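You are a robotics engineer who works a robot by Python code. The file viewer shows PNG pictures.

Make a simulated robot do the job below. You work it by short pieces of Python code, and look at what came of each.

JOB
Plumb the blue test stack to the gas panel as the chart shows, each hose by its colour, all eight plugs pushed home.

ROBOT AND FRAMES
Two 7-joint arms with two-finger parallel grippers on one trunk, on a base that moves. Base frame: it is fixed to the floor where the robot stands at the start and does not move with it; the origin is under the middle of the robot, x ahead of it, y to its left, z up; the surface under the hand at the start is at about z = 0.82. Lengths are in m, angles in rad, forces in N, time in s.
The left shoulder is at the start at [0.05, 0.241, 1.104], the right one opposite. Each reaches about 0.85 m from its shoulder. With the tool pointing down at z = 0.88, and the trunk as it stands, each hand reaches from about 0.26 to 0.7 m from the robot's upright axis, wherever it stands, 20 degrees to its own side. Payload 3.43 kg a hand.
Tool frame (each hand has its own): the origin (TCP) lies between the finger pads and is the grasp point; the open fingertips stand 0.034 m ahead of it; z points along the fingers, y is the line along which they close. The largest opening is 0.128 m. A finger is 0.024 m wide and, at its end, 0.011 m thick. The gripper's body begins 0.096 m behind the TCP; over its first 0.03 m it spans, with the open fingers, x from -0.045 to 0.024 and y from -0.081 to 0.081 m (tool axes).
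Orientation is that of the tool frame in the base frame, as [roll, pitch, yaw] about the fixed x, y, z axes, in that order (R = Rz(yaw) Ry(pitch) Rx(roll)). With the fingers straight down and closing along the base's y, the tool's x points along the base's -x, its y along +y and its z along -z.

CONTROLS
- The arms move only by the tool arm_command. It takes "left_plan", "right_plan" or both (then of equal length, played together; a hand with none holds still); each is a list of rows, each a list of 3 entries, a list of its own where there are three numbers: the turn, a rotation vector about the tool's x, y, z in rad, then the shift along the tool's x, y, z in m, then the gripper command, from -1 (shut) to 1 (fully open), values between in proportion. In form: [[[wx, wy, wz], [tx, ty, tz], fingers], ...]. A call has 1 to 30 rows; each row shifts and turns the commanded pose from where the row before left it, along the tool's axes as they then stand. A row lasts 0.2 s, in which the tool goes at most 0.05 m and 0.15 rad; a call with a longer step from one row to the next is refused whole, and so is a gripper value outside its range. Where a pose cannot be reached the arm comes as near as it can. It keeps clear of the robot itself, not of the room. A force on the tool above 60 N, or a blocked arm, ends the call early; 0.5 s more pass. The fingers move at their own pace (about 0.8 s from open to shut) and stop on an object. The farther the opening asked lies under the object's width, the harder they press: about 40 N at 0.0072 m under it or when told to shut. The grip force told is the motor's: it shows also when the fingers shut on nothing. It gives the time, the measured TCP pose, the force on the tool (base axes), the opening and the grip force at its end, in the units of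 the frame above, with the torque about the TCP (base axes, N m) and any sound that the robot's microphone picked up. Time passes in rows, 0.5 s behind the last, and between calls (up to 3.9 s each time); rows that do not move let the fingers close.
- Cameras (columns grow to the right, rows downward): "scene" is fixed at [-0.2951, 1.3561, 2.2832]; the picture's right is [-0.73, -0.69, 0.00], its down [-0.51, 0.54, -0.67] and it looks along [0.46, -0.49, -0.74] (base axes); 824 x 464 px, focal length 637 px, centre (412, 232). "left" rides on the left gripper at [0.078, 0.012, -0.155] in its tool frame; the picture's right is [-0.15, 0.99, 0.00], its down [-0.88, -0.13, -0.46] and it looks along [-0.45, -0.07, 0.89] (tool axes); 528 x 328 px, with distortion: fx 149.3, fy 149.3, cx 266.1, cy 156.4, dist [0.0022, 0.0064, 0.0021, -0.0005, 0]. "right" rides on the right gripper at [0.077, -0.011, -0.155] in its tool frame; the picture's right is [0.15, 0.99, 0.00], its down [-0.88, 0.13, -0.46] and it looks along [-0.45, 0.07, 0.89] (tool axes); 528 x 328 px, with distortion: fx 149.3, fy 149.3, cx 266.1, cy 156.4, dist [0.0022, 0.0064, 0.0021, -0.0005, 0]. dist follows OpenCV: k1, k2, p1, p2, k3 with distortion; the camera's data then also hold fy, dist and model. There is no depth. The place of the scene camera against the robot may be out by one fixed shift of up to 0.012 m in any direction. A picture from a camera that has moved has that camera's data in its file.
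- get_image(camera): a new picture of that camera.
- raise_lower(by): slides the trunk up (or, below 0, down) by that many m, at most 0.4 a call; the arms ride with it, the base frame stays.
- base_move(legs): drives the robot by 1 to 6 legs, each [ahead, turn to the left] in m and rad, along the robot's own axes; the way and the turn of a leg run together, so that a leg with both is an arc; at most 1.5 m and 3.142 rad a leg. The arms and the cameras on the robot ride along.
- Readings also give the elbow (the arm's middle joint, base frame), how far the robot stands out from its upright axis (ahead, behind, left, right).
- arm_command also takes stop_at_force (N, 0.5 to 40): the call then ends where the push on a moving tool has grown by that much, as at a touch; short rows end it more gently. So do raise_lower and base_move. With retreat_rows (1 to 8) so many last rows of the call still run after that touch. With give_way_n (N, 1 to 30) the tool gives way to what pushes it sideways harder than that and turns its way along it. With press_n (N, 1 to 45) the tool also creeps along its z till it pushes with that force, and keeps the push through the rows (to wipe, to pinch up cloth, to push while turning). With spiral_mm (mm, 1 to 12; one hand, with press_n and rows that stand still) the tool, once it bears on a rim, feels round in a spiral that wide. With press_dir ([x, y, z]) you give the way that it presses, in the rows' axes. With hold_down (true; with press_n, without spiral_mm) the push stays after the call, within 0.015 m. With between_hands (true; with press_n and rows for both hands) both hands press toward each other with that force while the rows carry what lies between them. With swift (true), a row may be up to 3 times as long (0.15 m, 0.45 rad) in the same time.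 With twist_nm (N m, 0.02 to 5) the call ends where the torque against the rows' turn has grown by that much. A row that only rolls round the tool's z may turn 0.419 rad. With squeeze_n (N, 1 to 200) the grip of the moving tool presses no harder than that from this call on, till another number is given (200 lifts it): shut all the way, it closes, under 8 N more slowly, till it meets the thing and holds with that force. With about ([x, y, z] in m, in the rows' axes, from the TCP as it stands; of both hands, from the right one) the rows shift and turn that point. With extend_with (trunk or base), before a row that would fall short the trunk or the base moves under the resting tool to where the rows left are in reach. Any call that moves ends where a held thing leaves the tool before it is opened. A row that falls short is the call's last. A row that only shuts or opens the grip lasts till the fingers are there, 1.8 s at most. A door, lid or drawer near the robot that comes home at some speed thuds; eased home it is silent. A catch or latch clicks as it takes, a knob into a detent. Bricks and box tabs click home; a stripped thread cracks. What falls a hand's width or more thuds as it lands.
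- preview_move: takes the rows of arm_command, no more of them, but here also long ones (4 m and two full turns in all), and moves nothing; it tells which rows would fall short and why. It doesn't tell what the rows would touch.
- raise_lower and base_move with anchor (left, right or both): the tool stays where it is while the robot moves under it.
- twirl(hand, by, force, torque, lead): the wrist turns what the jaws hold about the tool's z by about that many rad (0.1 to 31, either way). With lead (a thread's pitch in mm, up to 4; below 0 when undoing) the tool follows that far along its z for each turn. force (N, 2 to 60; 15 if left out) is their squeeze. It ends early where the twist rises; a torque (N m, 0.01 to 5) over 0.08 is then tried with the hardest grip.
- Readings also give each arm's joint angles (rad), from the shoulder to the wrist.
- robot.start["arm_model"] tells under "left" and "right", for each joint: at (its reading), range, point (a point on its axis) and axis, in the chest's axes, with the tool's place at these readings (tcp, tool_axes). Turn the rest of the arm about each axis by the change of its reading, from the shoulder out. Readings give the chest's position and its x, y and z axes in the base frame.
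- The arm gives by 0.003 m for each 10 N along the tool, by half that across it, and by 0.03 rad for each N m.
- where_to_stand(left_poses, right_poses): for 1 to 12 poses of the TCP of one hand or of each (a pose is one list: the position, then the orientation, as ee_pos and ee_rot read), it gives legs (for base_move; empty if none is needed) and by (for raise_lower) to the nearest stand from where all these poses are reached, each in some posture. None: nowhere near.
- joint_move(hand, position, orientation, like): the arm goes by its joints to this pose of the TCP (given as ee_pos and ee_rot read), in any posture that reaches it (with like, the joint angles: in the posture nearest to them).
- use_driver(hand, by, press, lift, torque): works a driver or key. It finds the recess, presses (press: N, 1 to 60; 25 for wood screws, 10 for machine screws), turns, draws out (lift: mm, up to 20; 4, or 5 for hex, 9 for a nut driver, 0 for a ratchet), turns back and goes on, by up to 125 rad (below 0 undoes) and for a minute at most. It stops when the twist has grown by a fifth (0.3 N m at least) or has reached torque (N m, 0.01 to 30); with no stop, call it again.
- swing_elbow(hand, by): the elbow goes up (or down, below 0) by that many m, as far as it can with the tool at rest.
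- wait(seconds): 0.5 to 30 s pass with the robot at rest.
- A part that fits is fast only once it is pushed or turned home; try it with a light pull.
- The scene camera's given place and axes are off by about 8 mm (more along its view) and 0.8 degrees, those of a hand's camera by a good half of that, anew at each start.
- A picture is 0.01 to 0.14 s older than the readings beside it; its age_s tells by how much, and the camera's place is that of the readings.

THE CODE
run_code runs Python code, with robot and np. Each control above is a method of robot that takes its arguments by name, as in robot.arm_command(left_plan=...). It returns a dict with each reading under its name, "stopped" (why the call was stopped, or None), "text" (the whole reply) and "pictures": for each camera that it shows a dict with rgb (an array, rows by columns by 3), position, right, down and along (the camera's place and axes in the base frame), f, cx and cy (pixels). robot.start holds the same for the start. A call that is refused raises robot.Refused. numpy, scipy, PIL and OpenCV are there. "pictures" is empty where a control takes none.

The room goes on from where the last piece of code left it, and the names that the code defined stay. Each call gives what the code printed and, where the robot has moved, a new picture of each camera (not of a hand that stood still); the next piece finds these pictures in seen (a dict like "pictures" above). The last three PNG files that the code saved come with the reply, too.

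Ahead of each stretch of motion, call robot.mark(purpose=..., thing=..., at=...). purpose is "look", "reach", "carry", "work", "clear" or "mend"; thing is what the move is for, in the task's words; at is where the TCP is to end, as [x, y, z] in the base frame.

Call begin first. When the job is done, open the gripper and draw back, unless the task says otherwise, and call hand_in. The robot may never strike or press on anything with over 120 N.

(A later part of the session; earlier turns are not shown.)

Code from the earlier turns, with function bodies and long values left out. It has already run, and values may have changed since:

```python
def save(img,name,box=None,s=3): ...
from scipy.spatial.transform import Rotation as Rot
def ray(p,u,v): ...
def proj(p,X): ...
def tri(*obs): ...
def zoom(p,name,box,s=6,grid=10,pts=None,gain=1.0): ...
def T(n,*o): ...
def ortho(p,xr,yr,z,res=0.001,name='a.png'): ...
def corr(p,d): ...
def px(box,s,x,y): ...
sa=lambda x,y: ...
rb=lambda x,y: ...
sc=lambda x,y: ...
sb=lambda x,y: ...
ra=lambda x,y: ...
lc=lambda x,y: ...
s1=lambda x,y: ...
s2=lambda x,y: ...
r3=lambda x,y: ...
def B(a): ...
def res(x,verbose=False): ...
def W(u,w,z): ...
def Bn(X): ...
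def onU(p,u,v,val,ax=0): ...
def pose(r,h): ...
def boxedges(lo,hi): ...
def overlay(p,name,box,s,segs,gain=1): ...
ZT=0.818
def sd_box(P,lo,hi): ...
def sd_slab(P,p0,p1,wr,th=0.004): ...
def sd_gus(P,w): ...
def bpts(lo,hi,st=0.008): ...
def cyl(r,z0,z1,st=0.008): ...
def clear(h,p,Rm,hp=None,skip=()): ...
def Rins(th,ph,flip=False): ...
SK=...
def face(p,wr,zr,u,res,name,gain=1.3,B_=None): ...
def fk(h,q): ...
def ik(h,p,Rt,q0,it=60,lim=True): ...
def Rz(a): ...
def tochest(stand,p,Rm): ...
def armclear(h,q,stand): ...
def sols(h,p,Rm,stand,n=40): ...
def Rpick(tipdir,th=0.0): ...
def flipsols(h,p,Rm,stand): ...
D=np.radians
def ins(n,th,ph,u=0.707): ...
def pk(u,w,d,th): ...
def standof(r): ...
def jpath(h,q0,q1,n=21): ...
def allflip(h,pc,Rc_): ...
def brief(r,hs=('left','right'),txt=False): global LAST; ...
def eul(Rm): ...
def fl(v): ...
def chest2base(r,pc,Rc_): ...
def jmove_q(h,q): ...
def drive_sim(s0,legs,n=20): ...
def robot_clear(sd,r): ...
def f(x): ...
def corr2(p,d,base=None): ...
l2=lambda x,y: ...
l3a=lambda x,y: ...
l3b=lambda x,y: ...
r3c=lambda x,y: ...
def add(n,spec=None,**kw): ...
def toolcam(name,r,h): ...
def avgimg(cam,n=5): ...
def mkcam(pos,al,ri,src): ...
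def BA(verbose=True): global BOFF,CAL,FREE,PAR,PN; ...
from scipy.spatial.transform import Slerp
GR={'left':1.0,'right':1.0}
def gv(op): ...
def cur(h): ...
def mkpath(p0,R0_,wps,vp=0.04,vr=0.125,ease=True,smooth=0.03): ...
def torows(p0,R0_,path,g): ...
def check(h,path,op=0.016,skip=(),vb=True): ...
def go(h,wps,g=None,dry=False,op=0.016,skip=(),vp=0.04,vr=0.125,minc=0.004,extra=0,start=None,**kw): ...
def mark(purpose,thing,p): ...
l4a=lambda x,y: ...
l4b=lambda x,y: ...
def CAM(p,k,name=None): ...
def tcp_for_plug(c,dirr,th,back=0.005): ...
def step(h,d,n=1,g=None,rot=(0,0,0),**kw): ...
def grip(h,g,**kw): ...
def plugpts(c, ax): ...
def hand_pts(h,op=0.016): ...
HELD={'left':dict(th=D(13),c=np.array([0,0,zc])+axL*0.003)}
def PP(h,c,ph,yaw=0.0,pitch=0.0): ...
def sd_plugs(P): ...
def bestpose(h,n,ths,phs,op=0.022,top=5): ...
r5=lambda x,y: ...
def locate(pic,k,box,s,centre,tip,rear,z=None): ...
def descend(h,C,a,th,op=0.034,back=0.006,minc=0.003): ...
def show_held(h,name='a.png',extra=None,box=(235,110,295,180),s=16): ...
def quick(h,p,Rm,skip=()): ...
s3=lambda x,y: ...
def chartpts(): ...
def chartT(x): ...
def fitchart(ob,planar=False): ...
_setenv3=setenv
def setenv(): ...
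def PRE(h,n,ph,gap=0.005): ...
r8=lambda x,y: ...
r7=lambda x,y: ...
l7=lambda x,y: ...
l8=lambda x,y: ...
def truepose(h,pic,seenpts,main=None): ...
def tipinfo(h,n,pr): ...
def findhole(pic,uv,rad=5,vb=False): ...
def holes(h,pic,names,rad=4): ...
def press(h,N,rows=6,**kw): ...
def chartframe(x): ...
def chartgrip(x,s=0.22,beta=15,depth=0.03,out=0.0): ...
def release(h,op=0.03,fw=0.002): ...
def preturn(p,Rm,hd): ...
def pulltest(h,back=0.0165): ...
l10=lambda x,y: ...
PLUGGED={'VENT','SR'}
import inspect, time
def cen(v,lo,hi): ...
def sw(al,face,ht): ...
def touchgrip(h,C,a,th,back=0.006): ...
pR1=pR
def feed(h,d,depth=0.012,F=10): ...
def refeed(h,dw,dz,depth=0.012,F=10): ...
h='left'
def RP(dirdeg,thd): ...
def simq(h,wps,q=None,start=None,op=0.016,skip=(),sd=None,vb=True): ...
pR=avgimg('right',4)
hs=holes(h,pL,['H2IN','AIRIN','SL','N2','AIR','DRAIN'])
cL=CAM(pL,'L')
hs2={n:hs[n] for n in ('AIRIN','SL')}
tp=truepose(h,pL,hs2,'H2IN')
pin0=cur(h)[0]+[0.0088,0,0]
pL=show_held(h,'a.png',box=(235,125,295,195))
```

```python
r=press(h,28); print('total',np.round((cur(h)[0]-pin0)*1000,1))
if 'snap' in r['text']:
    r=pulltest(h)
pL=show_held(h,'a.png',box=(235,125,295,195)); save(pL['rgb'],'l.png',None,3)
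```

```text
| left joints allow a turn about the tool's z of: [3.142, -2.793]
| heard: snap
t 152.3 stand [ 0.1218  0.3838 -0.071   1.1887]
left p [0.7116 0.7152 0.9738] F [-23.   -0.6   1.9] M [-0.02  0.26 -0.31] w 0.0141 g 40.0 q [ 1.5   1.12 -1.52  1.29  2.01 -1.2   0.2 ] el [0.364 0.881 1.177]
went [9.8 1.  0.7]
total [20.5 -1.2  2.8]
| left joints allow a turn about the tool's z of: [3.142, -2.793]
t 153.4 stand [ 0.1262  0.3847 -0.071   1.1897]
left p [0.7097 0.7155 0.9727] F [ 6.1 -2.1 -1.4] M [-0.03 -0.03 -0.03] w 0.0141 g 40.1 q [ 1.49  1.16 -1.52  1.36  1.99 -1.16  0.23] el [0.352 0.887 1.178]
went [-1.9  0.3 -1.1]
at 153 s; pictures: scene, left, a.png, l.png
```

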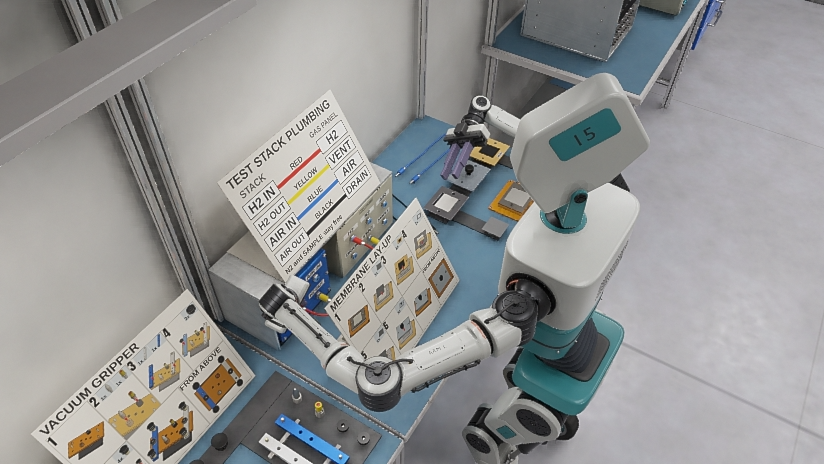

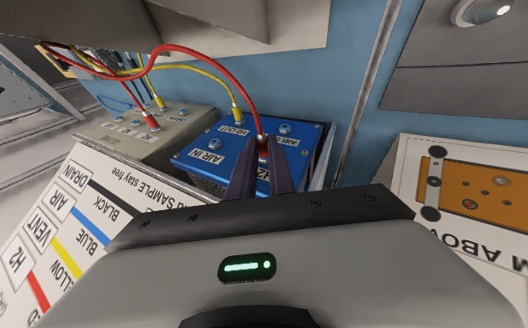

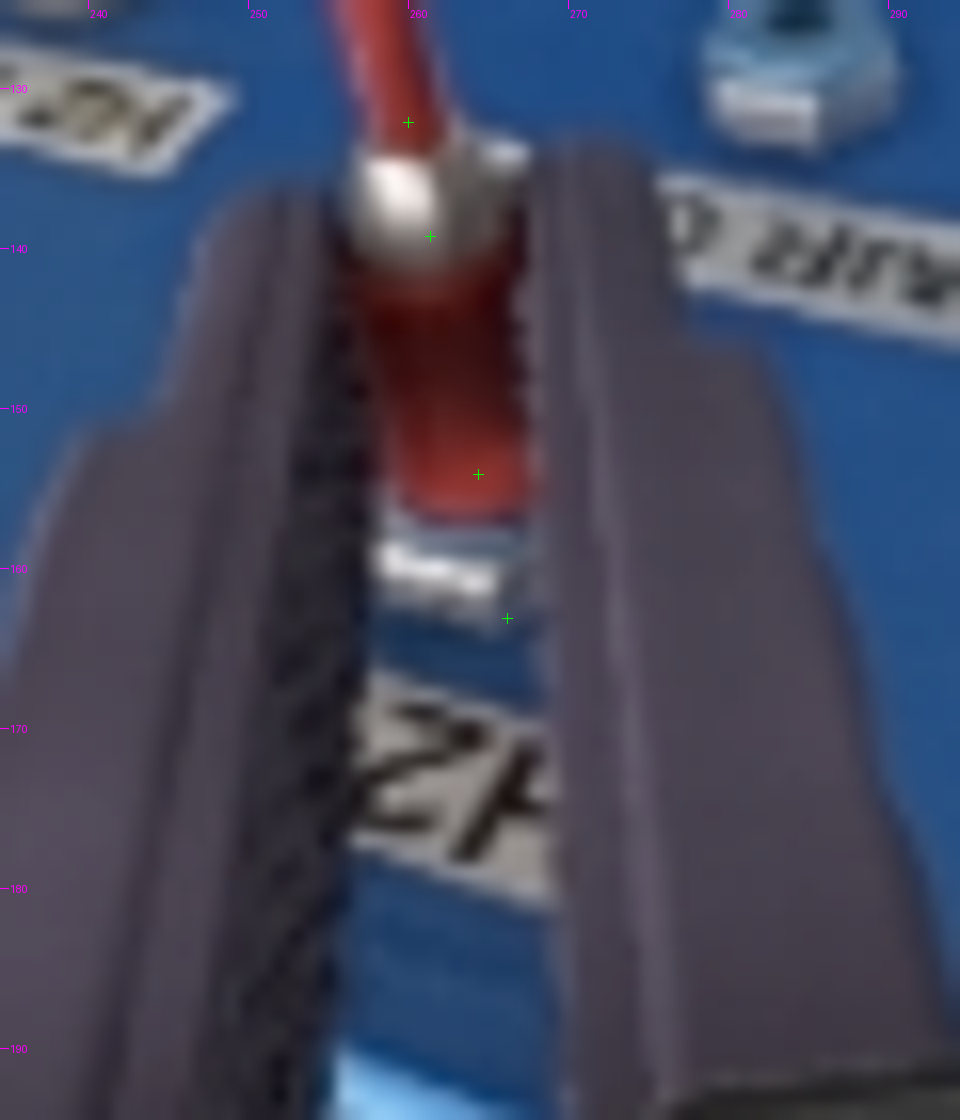

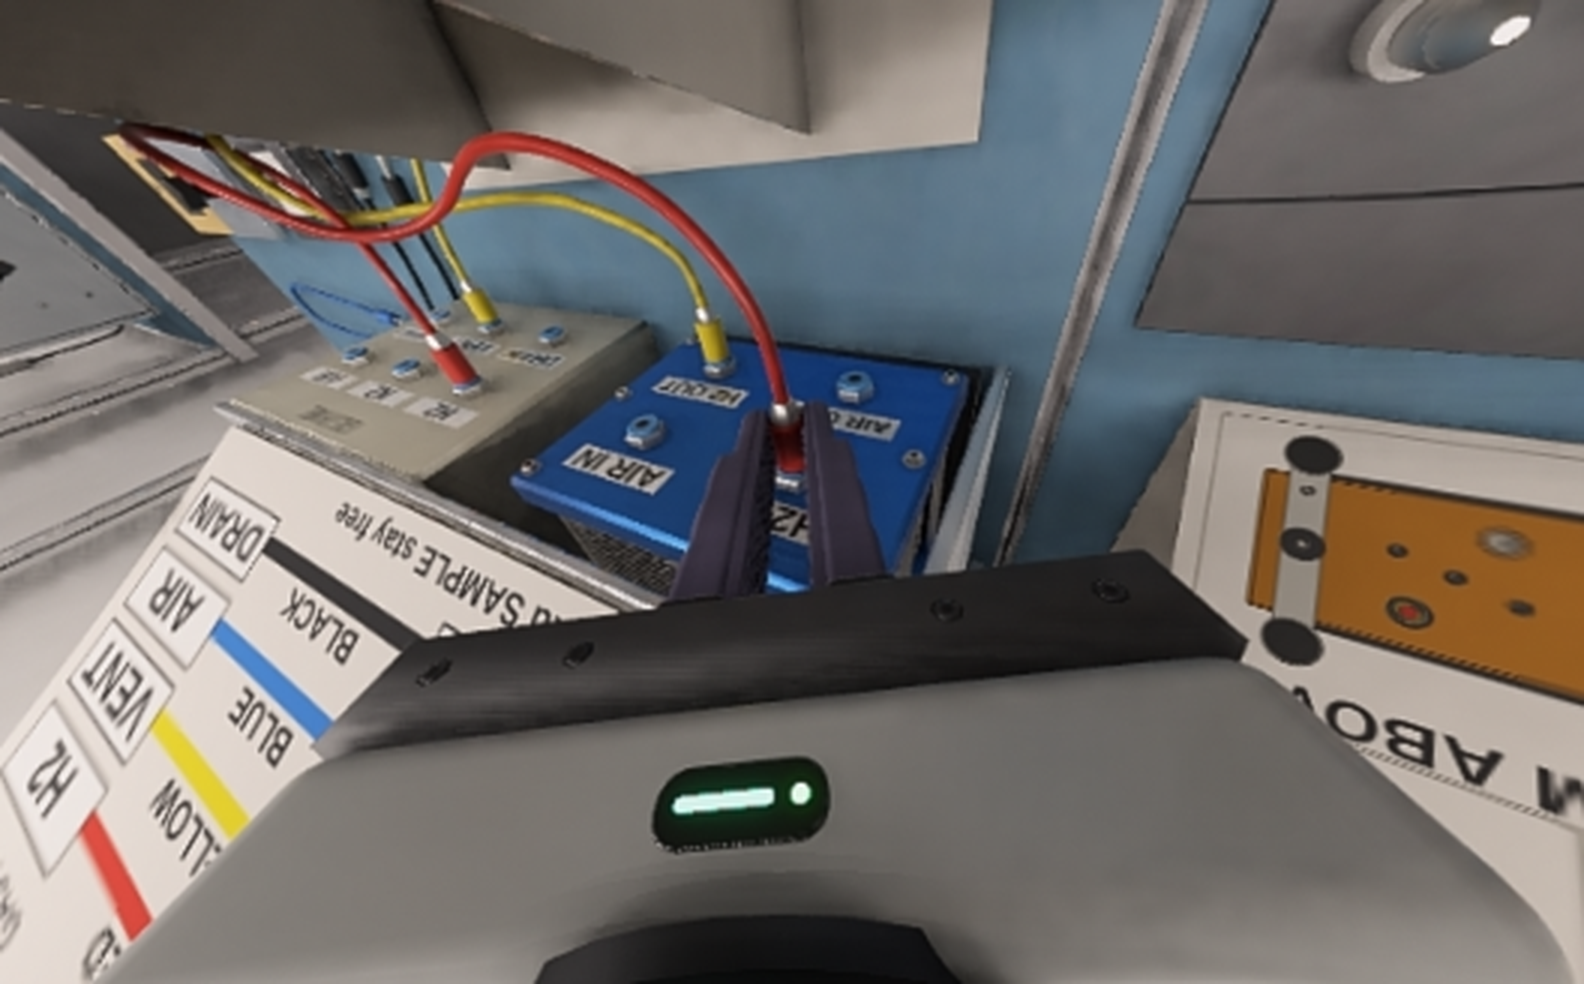

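```python
PLUGGED.add('H2IN')
pLh=pL; pRh=avgimg('right',5)
c1=CAM(pR1,'R')
P=np.array([onU(c1,*px((0,0),3,*q),ZT+.004,2) for q in [(707,57),(660,155),(620,235),(606,275),(612,300),(640,314),(662,307),(690,262),(730,195),(782,124)]])
print(np.round(P[:,:2],3).tolist(), np.linalg.norm(np.diff(P,axis=0),axis=1).sum())
zoom(pRh,'r.png',(185,55,285,140),11,gain=1.5); zoom(pLh,'l.png',(25,30,285,150),5,gain=1.5)
for n,hh,ths,phs in (('DRAIN','right',[8,10,12,14,16],[25,30,35,40,50,60]),('DRAIN','left',[8,10,12,14,16],[25,30,35,40,50,60]),('SL','right',[8,10,12,14,16],[-25,-30,-35,-40,-50]),('SL','left',[16,20,24,28],[35,40,45,50,55]),('DRAIN','right',[13,14,15,16,17],[-45,-48,-52,-55,-58])):
    bestpose(hh,n,ths,phs,op=0.022,top=3)
```

```text
[[0.643, 0.181], [0.714, 0.154], [0.796, 0.121], [0.846, 0.106], [0.877, 0.111], [0.885, 0.14], [0.866, 0.162], [0.8, 0.185], [0.725, 0.211], [0.662, 0.238]] 0.5232843812276727
DRAIN [(0.0068, 10, 60, 'body', 'plugs'), (0.0056, 12, 60, 'cam', 'chart'), (0.0024, 8, 50, 'cam', 'chart')]
DRAIN [(0.0068, 12, 60, 'body', 'plugs'), (0.0068, 10, 60, 'body', 'plugs'), (0.0065, 10, 50, 'wrist', 'chart')]
SL [(0.0006, 12, -50, 'body', 'socks'), (-0.0001, 10, -40, 'cam', 'chart'), (-0.0012, 10, -35, 'cam', 'chart')]
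SL [(0.0209, 28, 50, 'fing', 'plugs'), (0.0209, 24, 50, 'fing', 'plugs'), (0.0209, 20, 50, 'fing', 'plugs')]
DRAIN [(0.0101, 15, -52, 'cam', 'chart'), (0.0096, 14, -52, 'body', 'socks'), (0.0093, 17, -55, 'fing', 'plugs')]
at 153 s; pictures: r.png, l.png
```

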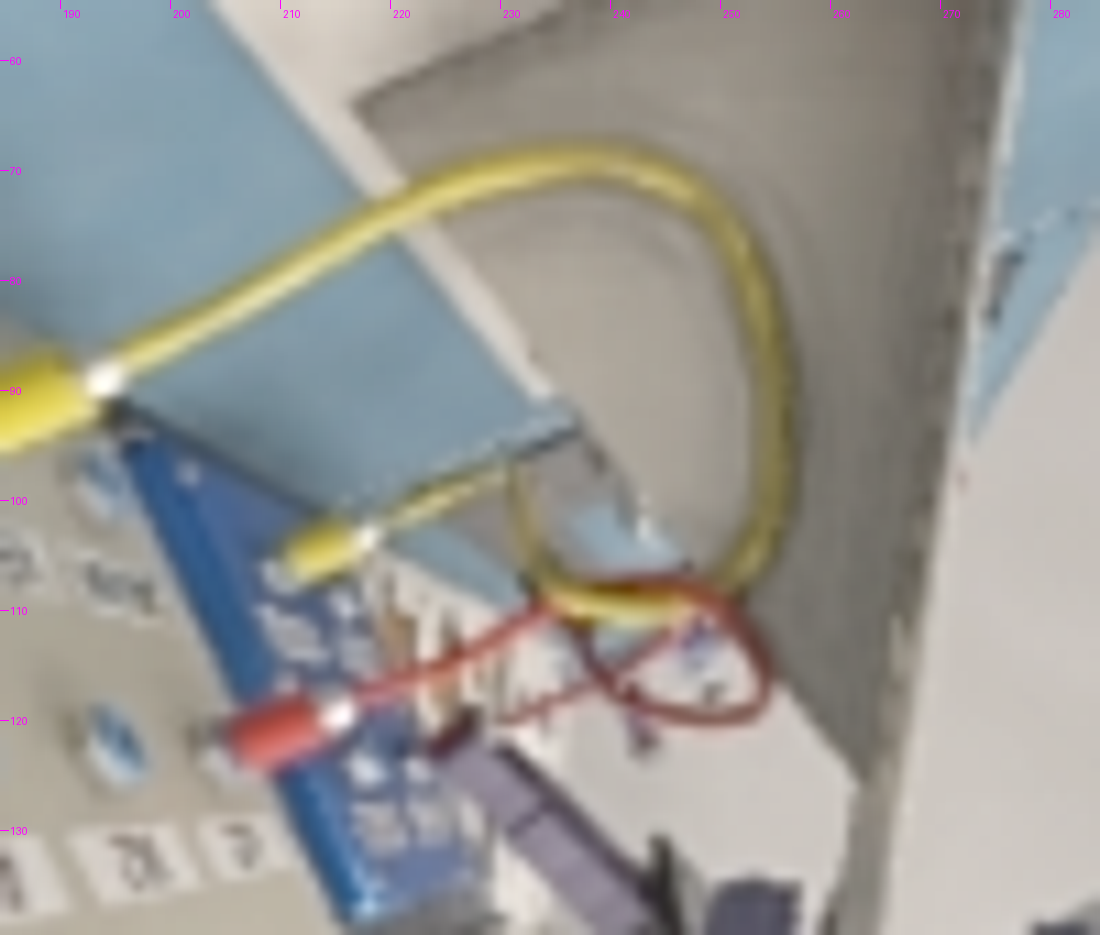

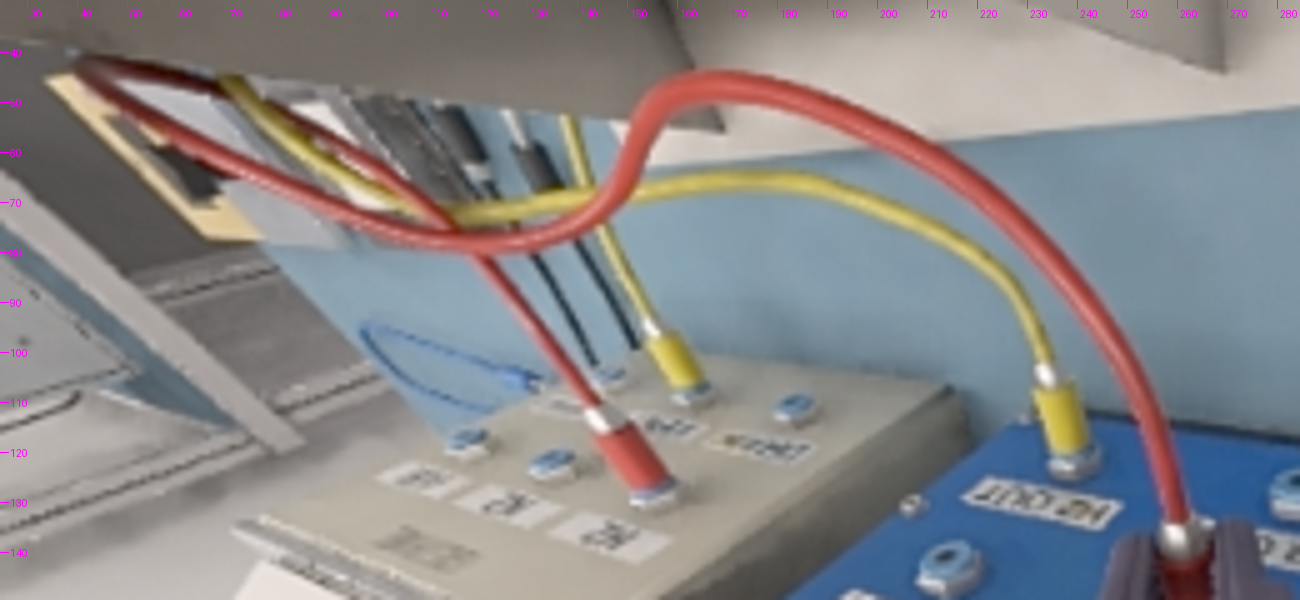

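```python
k2=np.array([0.634,0.244,ZT+.008]); k1=np.array([0.614,0.189,ZT+.008])
print(locate(pR1,'R',(0,0),3,(800,96),(829,47),(784,122)))
for dd in (165,160,155,150,145,140):
    p,Rm=tcp_for_plug(k2,D(dd),D(15),0.006); print(dd,[(round(c[0],3),c[1],c[2]) for c in clear('right',p,Rm,hand_pts('right',0.034),[('fing','table')])[:3]])
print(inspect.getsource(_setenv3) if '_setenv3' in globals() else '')
zoom(pR1,'a.png',(120,0,300,115),6,gain=1.3)
for q in [(640,100),(428,15),(648,60)]:
    print([np.round(onU(c1,*px((0,0),3,*q),z,2),3) for z in (0.82,0.84,0.85)])
```

```text
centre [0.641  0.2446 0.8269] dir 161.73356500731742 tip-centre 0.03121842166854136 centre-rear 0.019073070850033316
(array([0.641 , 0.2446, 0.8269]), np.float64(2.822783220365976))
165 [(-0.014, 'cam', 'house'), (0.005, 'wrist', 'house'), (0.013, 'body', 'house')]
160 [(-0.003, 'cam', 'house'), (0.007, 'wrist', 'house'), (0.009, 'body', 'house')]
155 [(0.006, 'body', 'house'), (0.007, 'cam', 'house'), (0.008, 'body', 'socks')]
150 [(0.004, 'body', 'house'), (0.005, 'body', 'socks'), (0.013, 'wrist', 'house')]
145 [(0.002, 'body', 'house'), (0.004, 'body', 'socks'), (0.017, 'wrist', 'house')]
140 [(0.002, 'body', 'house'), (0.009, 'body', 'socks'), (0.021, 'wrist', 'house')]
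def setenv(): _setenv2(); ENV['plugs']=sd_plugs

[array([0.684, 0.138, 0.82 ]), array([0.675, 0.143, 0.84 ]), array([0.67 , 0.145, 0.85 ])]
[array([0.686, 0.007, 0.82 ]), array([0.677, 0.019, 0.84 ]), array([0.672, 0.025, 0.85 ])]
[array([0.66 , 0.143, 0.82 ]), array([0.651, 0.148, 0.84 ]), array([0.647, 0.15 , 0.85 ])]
at 153 s; pictures: a.png
```

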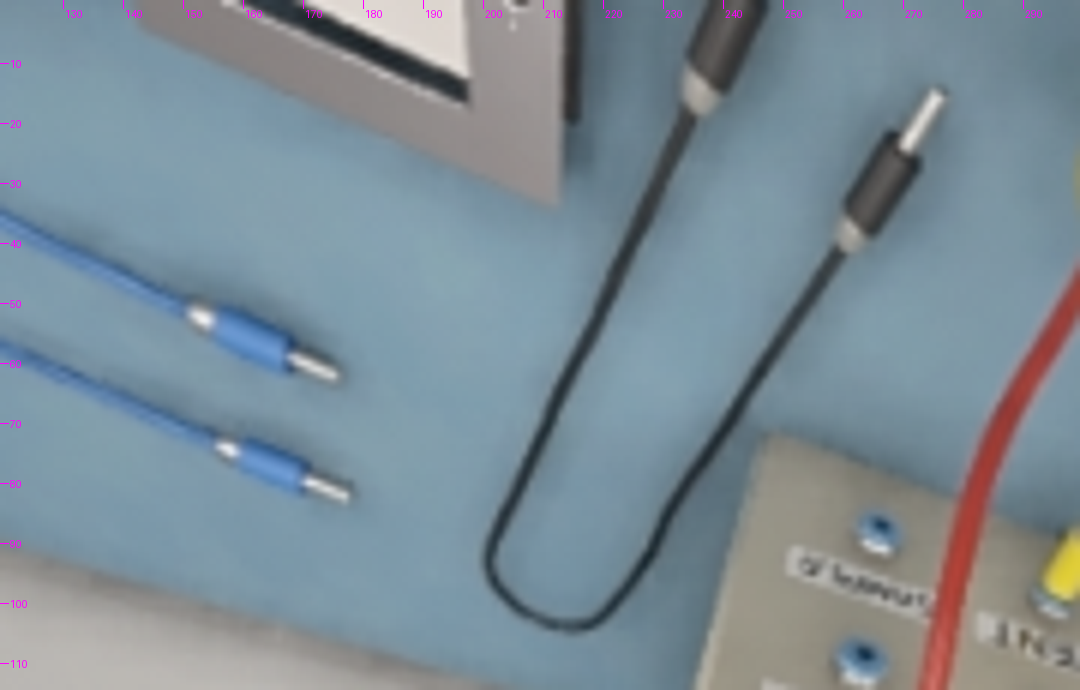

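```python
def pickpose(C,a,th,rho=0.0,op=0.026,back=0.006):
    t=np.array([np.cos(a),np.sin(a),0]); Rm=Rot.from_rotvec(t*rho).as_matrix()@Rpick(a,th)
    cs=np.array([[x,y,0] for x in (-.012,.012) for y in (-op/2-.011,op/2+.011)])
    low=-(cs@Rm.T)[:,2].min(); zc=0.034-(0.008-low)/(-Rm[2,2])
    return np.array([C[0],C[1],ZT+0.008])-t*back-Rm[:,2]*zc,Rm,zc
k2=np.array([0.638,0.2445,ZT+.008])
for thd in (13,15):
  for rho in (0,-4,-6):
    for dd in (162,157,152):
        p,Rm,zc=pickpose(k2,D(dd),D(thd),D(rho),0.026); print(thd,rho,dd,round(0.034-zc,4),np.round(-Rm[:,2],2),[(round(c[0],3),c[1],c[2]) for c in clear('right',p,Rm,hand_pts('right',0.026),[('fing','table')])[:3]])
```

```text
13 0 162 0.0054 [ 0.21 -0.07  0.97] [(-0.01, 'cam', 'house'), (0.009, 'wrist', 'house'), (0.012, 'body', 'house')]
13 0 157 0.0054 [ 0.21 -0.09  0.97] [(0.0, 'cam', 'house'), (0.009, 'body', 'house'), (0.009, 'body', 'socks')]
13 0 152 0.0054 [ 0.2  -0.11  0.97] [(0.006, 'body', 'house'), (0.006, 'body', 'socks'), (0.01, 'cam', 'house')]
13 -4 162 0.0037 [ 0.19 -0.13  0.97] [(0.001, 'cam', 'house'), (0.015, 'wrist', 'house'), (0.015, 'body', 'house')]
13 -4 157 0.0037 [ 0.18 -0.15  0.97] [(0.01, 'cam', 'house'), (0.013, 'body', 'house'), (0.014, 'body', 'socks')]
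13 -4 152 0.0037 [ 0.17 -0.17  0.97] [(0.011, 'body', 'house'), (0.012, 'body', 'socks'), (0.02, 'cam', 'house')]
13 -6 162 0.0029 [ 0.18 -0.17  0.97] [(0.006, 'cam', 'house'), (0.017, 'body', 'house'), (0.018, 'body', 'socks')]
13 -6 157 0.0029 [ 0.17 -0.18  0.97] [(0.015, 'body', 'house'), (0.016, 'cam', 'house'), (0.016, 'body', 'socks')]
13 -6 152 0.0029 [ 0.15 -0.2   0.97] [(0.013, 'body', 'house'), (0.014, 'body', 'socks'), (0.025, 'cam', 'house')]
15 0 162 0.0051 [ 0.25 -0.08  0.97] [(-0.008, 'cam', 'house'), (0.002, 'wrist', 'house'), (0.007, 'body', 'house')]
15 0 157 0.0051 [ 0.24 -0.1   0.97] [(0.002, 'cam', 'house'), (0.003, 'body', 'house'), (0.005, 'wrist', 'house')]
15 0 152 0.0051 [ 0.23 -0.12  0.97] [(0.001, 'body', 'house'), (0.002, 'body', 'socks'), (0.007, 'wrist', 'house')]
15 -4 162 0.0033 [ 0.23 -0.14  0.96] [(0.002, 'cam', 'house'), (0.009, 'wrist', 'house'), (0.01, 'body', 'house')]
15 -4 157 0.0033 [ 0.21 -0.16  0.96] [(0.007, 'body', 'house'), (0.009, 'body', 'socks'), (0.012, 'cam', 'house')]
15 -4 152 0.0033 [ 0.2  -0.18  0.96] [(0.006, 'body', 'house'), (0.008, 'body', 'socks'), (0.019, 'wrist', 'house')]
15 -6 162 0.0025 [ 0.21 -0.18  0.96] [(0.008, 'cam', 'house'), (0.011, 'body', 'house'), (0.014, 'wrist', 'house')]
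15 -6 157 0.0025 [ 0.2  -0.19  0.96] [(0.009, 'body', 'house'), (0.011, 'body', 'socks'), (0.018, 'cam', 'house')]
15 -6 152 0.0025 [ 0.18 -0.21  0.96] [(0.008, 'body', 'house'), (0.01, 'body', 'socks'), (0.025, 'wrist', 'house')]
at 153 s; pictures: none, as the robot has not moved
```

```python
def go2(wl,wr,gl=None,gr=None,opl=0.028,opr=0.028,skl=(),skr=(),vp=0.04,vr=0.125,dry=False,minc=0.004):
    P={}; ok=True
    for hh,w,g,op,sk in (('left',wl,gl,opl,skl),('right',wr,gr,opr,skr)):
        p0,R0_=cur(hh); path=mkpath(p0,R0_,w,vp,vr); mc,ma,me=check(hh,path,op,sk); ok&=(mc[0]>=minc and ma[0]>=0)
        g=GR[hh] if g is None else g; P[hh]=(torows(p0,R0_,path,g),g,path)
    n=max(len(v[0]) for v in P.values())
    rows={hh+'_plan':v[0]+[[[0,0,0],[0,0,0],float(v[1])]]*(n-len(v[0])) for hh,v in P.items()}
    pr=robot.preview_move(**{k:v[:30] for k,v in rows.items()})['text']
    if dry or not ok or 'every row is in reach' not in pr: print('NOT RUN',pr); return None
    for i in range(0,n,30):
        r=robot.arm_command(**{k:v[i:i+30] for k,v in rows.items()}); brief(r)
        for hh in P: GR[hh]=P[hh][1]
        if r['stopped']: break
    return r
thk=D(13); pk2,Rk2,zc=pickpose(k2,D(156),thk,D(-4),0.026)
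hov=pk2+[-0.012,-0.006,0.05]
p0,R0=cur('left'); pr0,Rr0=cur('right')
wl=[(p0-R0[:,2]*0.05+[-0.008,0,0],R0),((0.665,0.78,1.10),Rins(D(12),D(20))),((0.56,0.76,1.17),RP(-20,8)),((0.46,0.64,1.14),RP(-70,8))]
m=Slerp([0,1],Rot.from_matrix([Rr0,Rk2]))
wr=[((0.60,0.19,0.99),m(0.6).as_matrix()),(hov,Rk2)]
go2(wl,wr,gl=gv(0.028),gr=gv(0.026),skl=[('fing','plugs'),('fing','socks')],dry=True,vp=0.045,vr=0.14)
```

```text
n 15 hand (0.0203, 'fing', 'house', 0) arm (0.1, 'chart', 0) ikerr 0.0 q [ 1.98  1.26 -1.32  2.18  2.09 -1.87 -0.1 ] el [0.31 0.9  1.24]
n 14 hand (0.0184, 'cam', 'house', 13) arm (0.073, 'house', 13) ikerr 0.0 q [ 1.2   0.35 -1.08  1.2   1.35 -1.8  -2.03] el [0.43 0.03 1.09]
NOT RUN every row is in reach
at 153 s; pictures: scene
```

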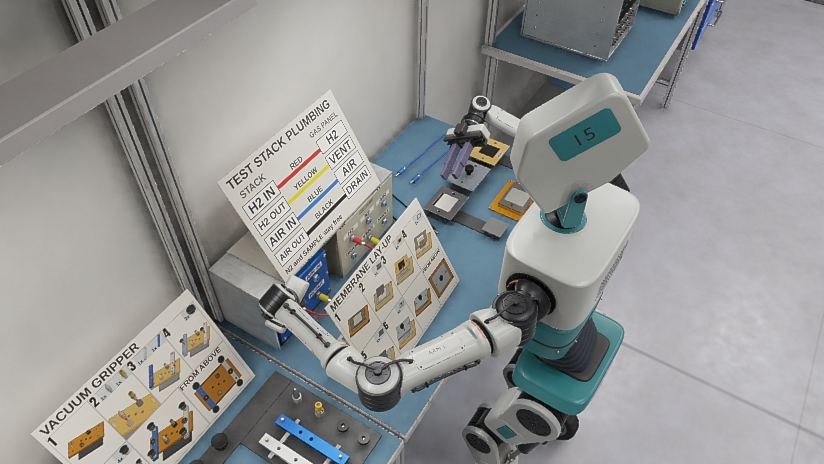

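```python
mark('clear','red hose plug',wl[-1][0])
release('left',0.028,fw=0.0025)
p0,R0=cur('left'); wl[0]=(p0-R0[:,2]*0.05+[-0.008,0,0],R0)
mark('reach','black hose plug',hov)
r=go2(wl,wr,gl=gv(0.028),gr=gv(0.026),skl=[('fing','plugs'),('fing','socks')],vp=0.045,vr=0.14)
h='right'; pR=avgimg('right',5); zoom(pR,'a.png',(235,100,295,170),14,gain=1.4); save(pR['rgb'],'r.png',None,3)
```

```text
| left joints allow a turn about the tool's z of: [3.142, -2.793]
t 155.5 stand [ 0.1252  0.3844 -0.071   1.1891]
left p [0.7086 0.7164 0.9738] F [-0.  -0.6 -0.4] M [ 0.04  0.02 -0.02] w 0.0283 g 0.1 q [ 1.49  1.16 -1.51  1.35  2.   -1.17  0.23] el [0.351 0.888 1.178]
n 15 hand (0.0215, 'fing', 'house', 0) arm (0.102, 'chart', 0) ikerr 0.0 q [ 1.97  1.26 -1.31  2.17  2.09 -1.87 -0.11] el [0.31 0.9  1.24]
n 14 hand (0.0184, 'cam', 'house', 13) arm (0.073, 'house', 13) ikerr 0.0 q [ 1.2   0.35 -1.08  1.2   1.35 -1.8  -2.04] el [0.43 0.03 1.09]
| left joints allow a turn about the tool's z of: [2.967, -3.142]
| right joints allow a turn about the tool's z of: [5.061, -0.873]
t 159.0 stand [ 0.1244  0.3851 -0.071   1.1881]
left p [0.4597 0.6377 1.1384] F [ 0.6 -0.2 -0.2] M [-0.03  0.02  0.  ] w 0.0283 g 0.1 q [ 1.98  1.25 -1.32  2.17  2.09 -1.87 -0.1 ] el [0.315 0.903 1.235]
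right p [0.6371 0.2308 0.9063] F [-0.6 -0.6  0.1] M [-0.02 -0.03  0.  ] w 0.0262 g 0.1 q [ 1.3   0.39 -1.27  1.2   1.5  -1.69 -2.02] el [0.438 0.02  1.118]
at 159 s; pictures: scene, right, left, a.png, r.png
```

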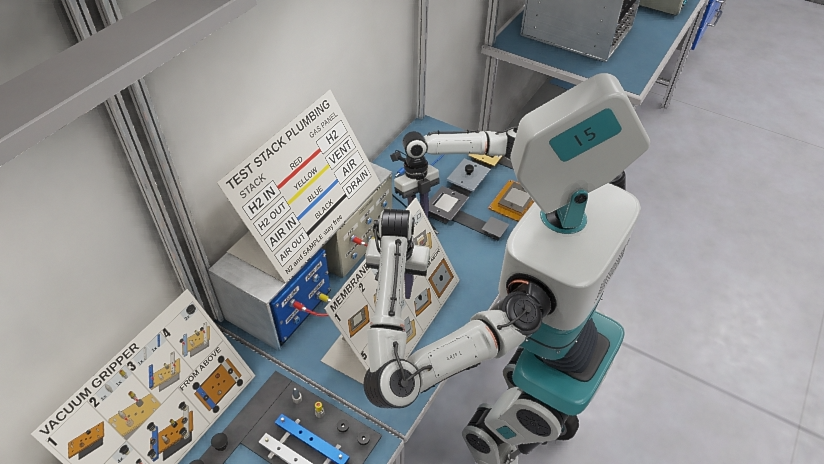

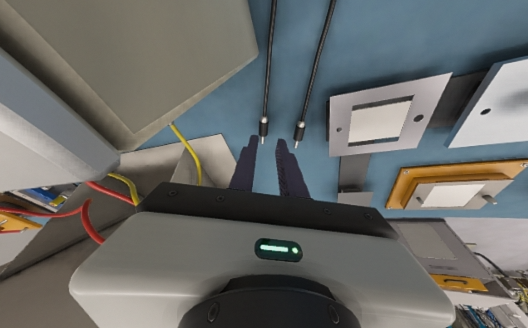

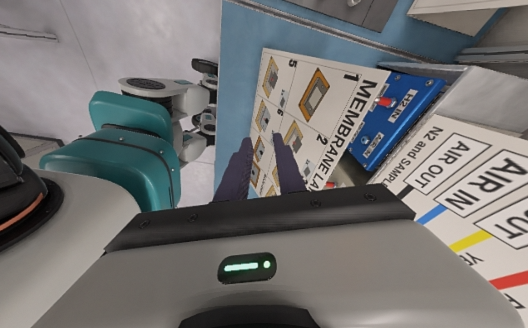

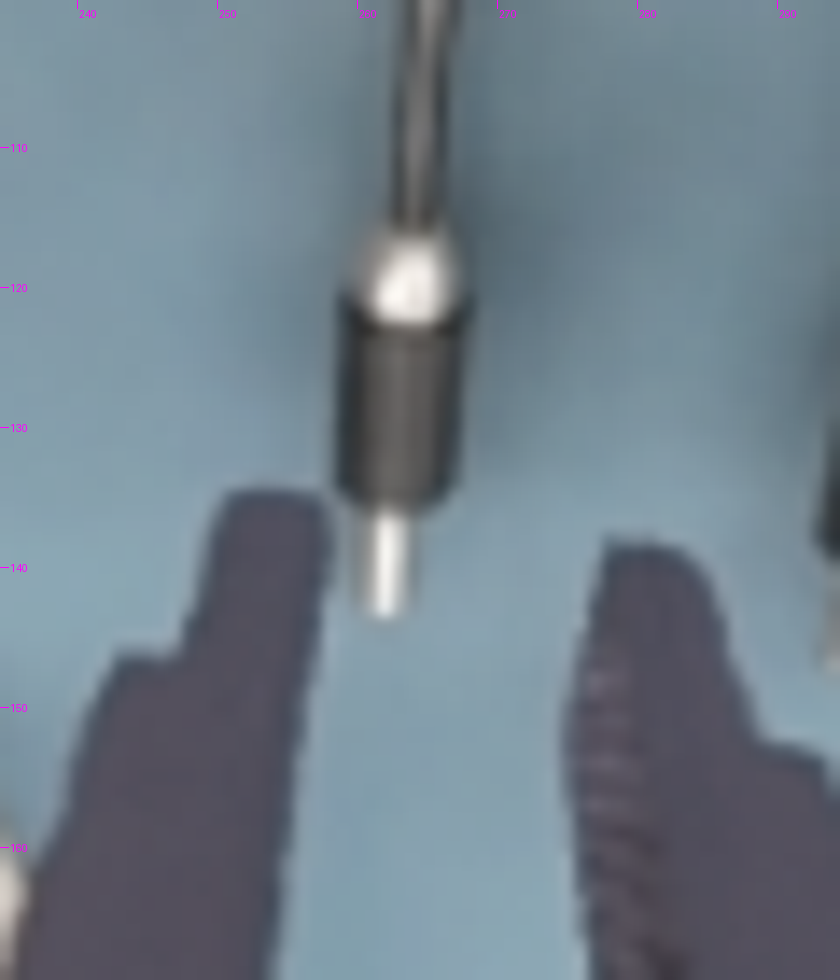

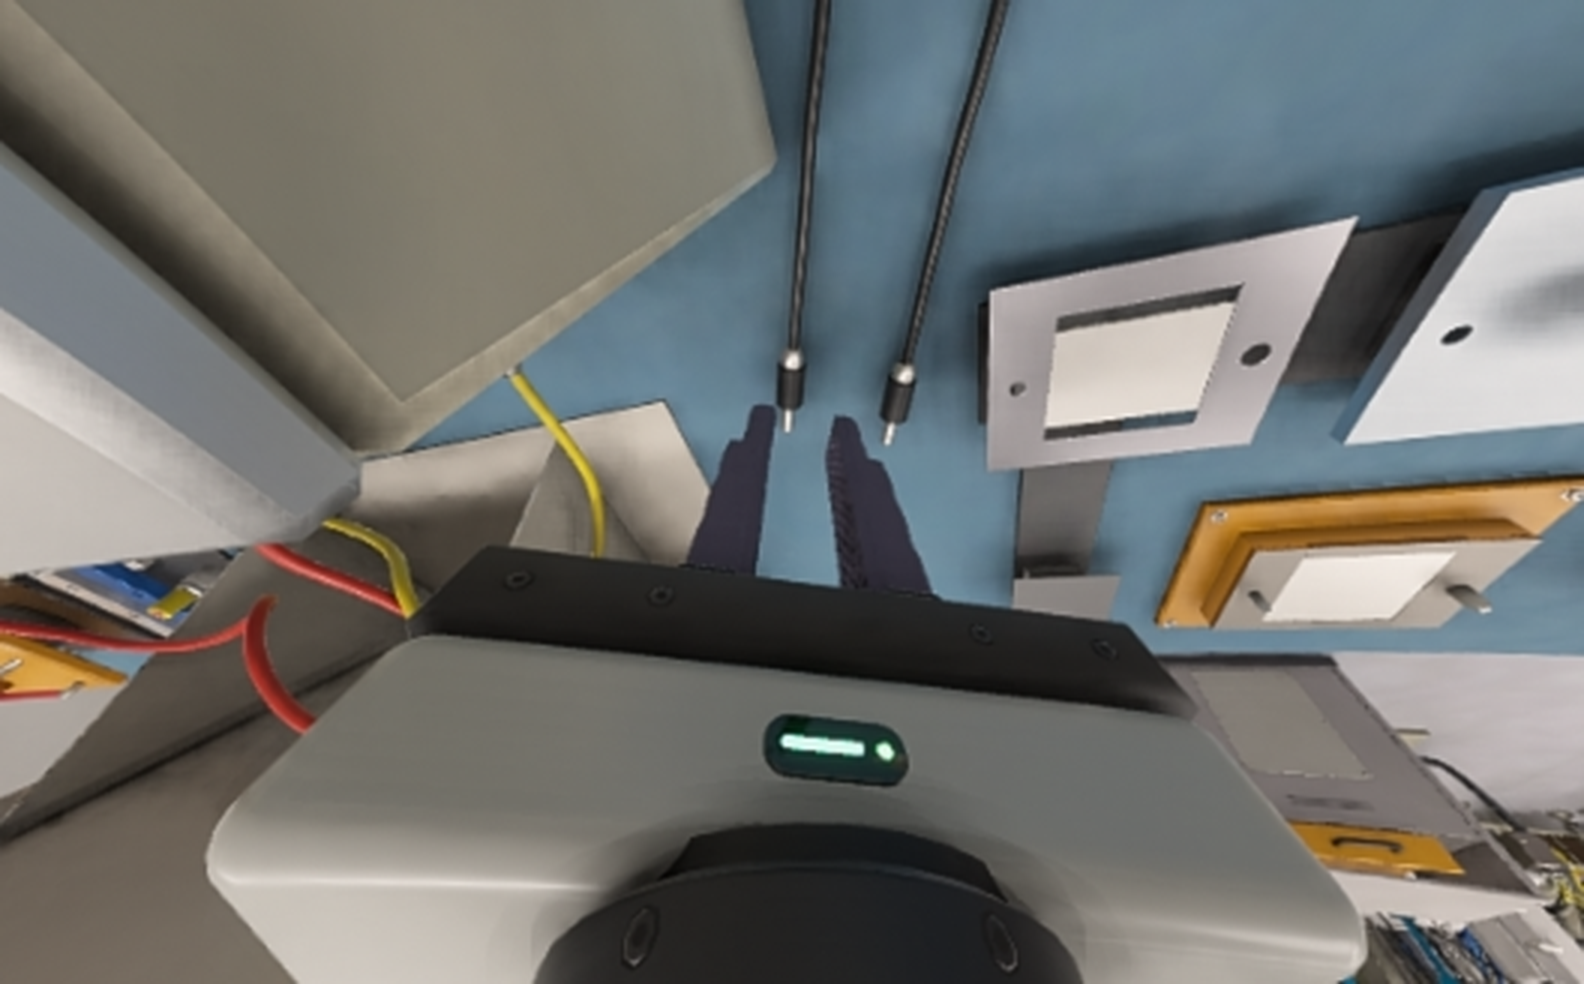

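```python
k2,ak=locate(pR,'R',(235,100,295,170),14,(400,396),(384,606),(412,236))
print(locate(pR,'R',(0,0),3,(899,398),(889,441),(905,364)))
pk2,Rk2,zc=pickpose(k2,D(157),thk,D(-4),0.023,back=0.006)
print([(round(c[0],3),c[1],c[2]) for c in clear('right',pk2,Rk2,hand_pts('right',0.023),[('fing','table')])[:3]])
r=go(h,[(pk2+[0,0,0.005],Rk2)],g=gv(0.023),op=0.023,skip=[('fing','table')],vp=0.025)
if r and not r['stopped']:
    r=step(h,(0,0,-0.012),4,stop_at_force=4); print('dz',cur(h)[0]-pk2)
    ax=np.array([-np.cos(thk),0,np.sin(thk)]); HELD[h]=dict(th=thk,c=np.array([0,0,zc])+ax*0.006)
    pR=show_held(h)
```

```text
centre [0.6348 0.2468 0.8269] dir 160.34844610383243 tip-centre 0.030224007351689154 centre-rear 0.020242086263685014
centre [0.6151 0.1904 0.8269] dir 162.58120187888454 tip-centre 0.029083305090471294 centre-rear 0.020160159055305507
(array([0.6151, 0.1904, 0.8269]), np.float64(2.8375772746361263))
[(0.008, 'cam', 'house'), (0.016, 'body', 'house'), (0.017, 'body', 'socks')]
n 3 hand (0.0081, 'cam', 'house', 2) arm (0.03, 'house', 2) ikerr 0.0 q [ 1.25  0.33 -1.31  1.08  1.46 -1.62 -2.1 ] el [0.44 0.04 1.1 ]
| right joints allow a turn about the tool's z of: [5.061, -0.873]
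t 160.1 stand [ 0.1243  0.385  -0.071   1.1882]
right p [0.6455 0.2398 0.8601] F [ 0.2  0.4 -0.3] M [ 0.03  0.   -0.01] w 0.0231 g 0.0 q [ 1.25  0.32 -1.3   1.07  1.46 -1.62 -2.1 ] el [0.436 0.038 1.1  ]
err [-0.3 -0.1 -1.1] mm [-0.1   0.21 -0.06] deg
STOPPED: stopped in row 3 (right hand): the force on the tool changed by as much as was asked; the commanded pose now lies on the row's line, as far along as the tool got
| right joints allow a turn about the tool's z of: [5.061, -0.873]
| stopped in row 3 (right hand): the force on the tool changed by as much as was asked; the commanded pose now lies on the row's line, as far along as the tool got
t 161.3 stand [ 0.1242  0.3851 -0.071   1.1881]
right p [0.6456 0.2383 0.8569] F [-0.  -0.2  0.6] M [-0.03  0.03  0.  ] w 0.0231 g 0.3 q [ 1.24  0.32 -1.3   1.07  1.45 -1.62 -2.1 ] el [0.437 0.039 1.095]
dz [-0.0002 -0.0017  0.0007]
at 161 s; pictures: scene, right, a.png
```

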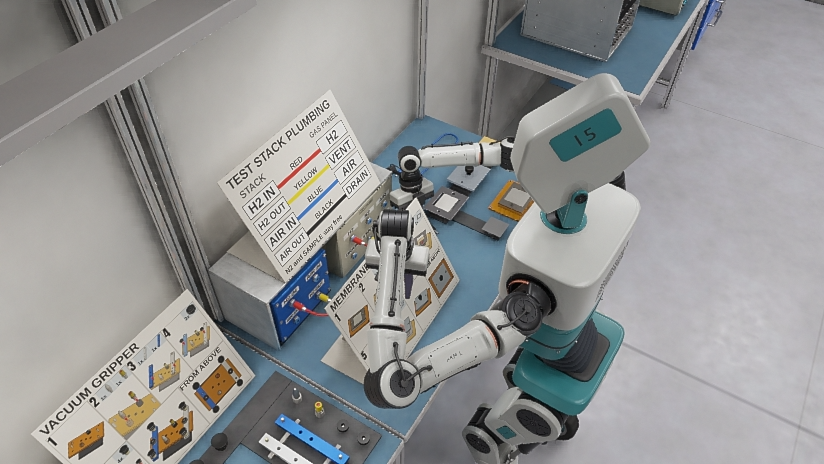

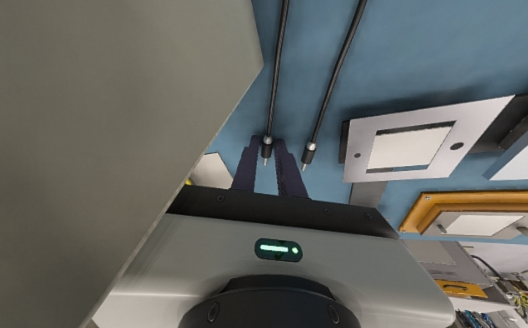

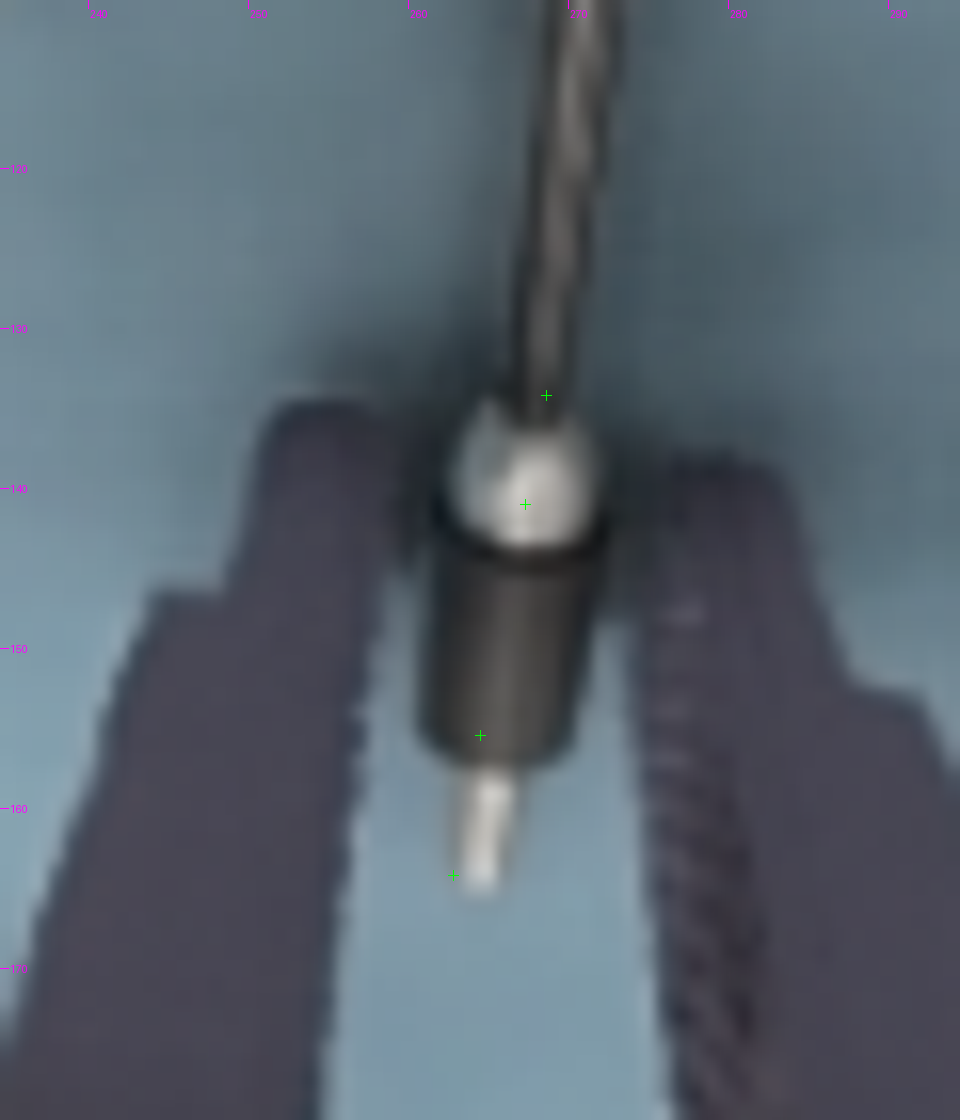

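```python
r=step(h,(0,0,-0.001),1); r=grip(h,-1); print('dz',cur(h)[0]-pk2)
pR=show_held(h)
car=[PP(h,(0.60,0.245,0.85),0,162),PP(h,(0.42,0.245,0.87),0,165),PP(h,(0.38,0.255,0.95),0,145,-10),PP(h,(0.45,0.27,1.04),0,100,-25),PP(h,(0.58,0.275,1.06),-10,55,-25),PP(h,(0.67,0.30,1.01),-30,20,-12)]
ins=[PP(h,(0.682,0.36,0.935),-50,3,0),PRE(h,'DRAIN',-52,0.008)]
q=simq(h,car+ins+[PRE(h,'DRAIN',-52,-0.018)],skip=[('fing','table'),('fing','socks'),('fing','house')])
```

```text
| right joints allow a turn about the tool's z of: [5.061, -0.873]
t 161.5 stand [ 0.1242  0.3851 -0.071   1.1882]
right p [0.6456 0.2384 0.8569] F [ 1.2 -1.6  1.7] M [-0.1  -0.03 -0.02] w 0.0232 g 0.0 q [ 1.24  0.32 -1.3   1.07  1.45 -1.62 -2.1 ] el [0.437 0.039 1.095]
| right joints allow a turn about the tool's z of: [5.061, -0.873]
t 162.3 stand [ 0.1242  0.385  -0.071   1.1882]
right p [0.6453 0.2393 0.8567] F [-0.3 -2.   2.6] M [-0.09  0.01  0.01] w 0.0141 g 40.3 q [ 1.24  0.32 -1.3   1.07  1.45 -1.62 -2.1 ] el [0.437 0.039 1.095]
dz [-0.0005 -0.0006  0.0005]
[0.612 0.241 0.879] hand (-0.002, 'cam', 'house') arm (0.041, 'house') err 0.0 q [ 1.27  0.36 -1.32  1.25  1.46 -1.71 -2.04] el [0.43 0.03 1.1 ]
[0.432 0.242 0.899] hand (0.017, 'body', 'chart') arm (0.058, 'chart') err 0.0 q [ 1.15  0.66 -1.3   2.08  1.51 -1.73 -1.56] el [ 0.38 -0.05  1.09]
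[0.394 0.245 0.977] hand (0.063, 'body', 'chart') arm (0.123, 'chart') err 0.0 q [ 1.2   0.77 -1.13  2.18  1.83 -1.72 -1.18] el [ 0.36 -0.08  1.11]
[0.454 0.246 1.061] hand (0.101, 'fing', 'chart') arm (0.18, 'chart') err 0.0 q [ 1.21  0.99 -0.93  2.13  2.01 -1.44 -0.68] el [ 0.31 -0.12  1.13]
[0.571 0.253 1.081] hand (0.037, 'fing', 'chart') arm (0.241, 'fixture') err 0.0 q [ 1.33  0.89 -1.02  1.96  1.74 -1.3  -0.01] el [ 0.34 -0.1   1.15]
[0.658 0.28  1.032] hand (0.026, 'fing', 'chart') arm (0.182, 'chart') err 0.0 q [ 1.32  0.66 -1.13  1.6   1.66 -1.24  0.45] el [ 0.39 -0.05  1.13]
[0.67  0.337 0.954] hand (0.027, 'body', 'chart') arm (0.099, 'house') err 0.0 q [ 1.1   0.56 -1.12  1.48  1.72 -0.98  0.64] el [ 0.39 -0.03  1.07]
[0.678 0.415 0.887] hand (0.011, 'cam', 'chart') arm (0.055, 'chart') err 0.0 q [ 1.01  0.37 -1.21  1.34  1.58 -0.79  0.69] el [0.4  0.03 1.04]
[0.704 0.415 0.887] hand (0.01, 'body', 'house') arm (0.039, 'house') err 0.0 q [ 1.04  0.3  -1.18  1.19  1.64 -0.82  0.58] el [0.41 0.05 1.04]
at 162 s; pictures: scene, right, a.png
```

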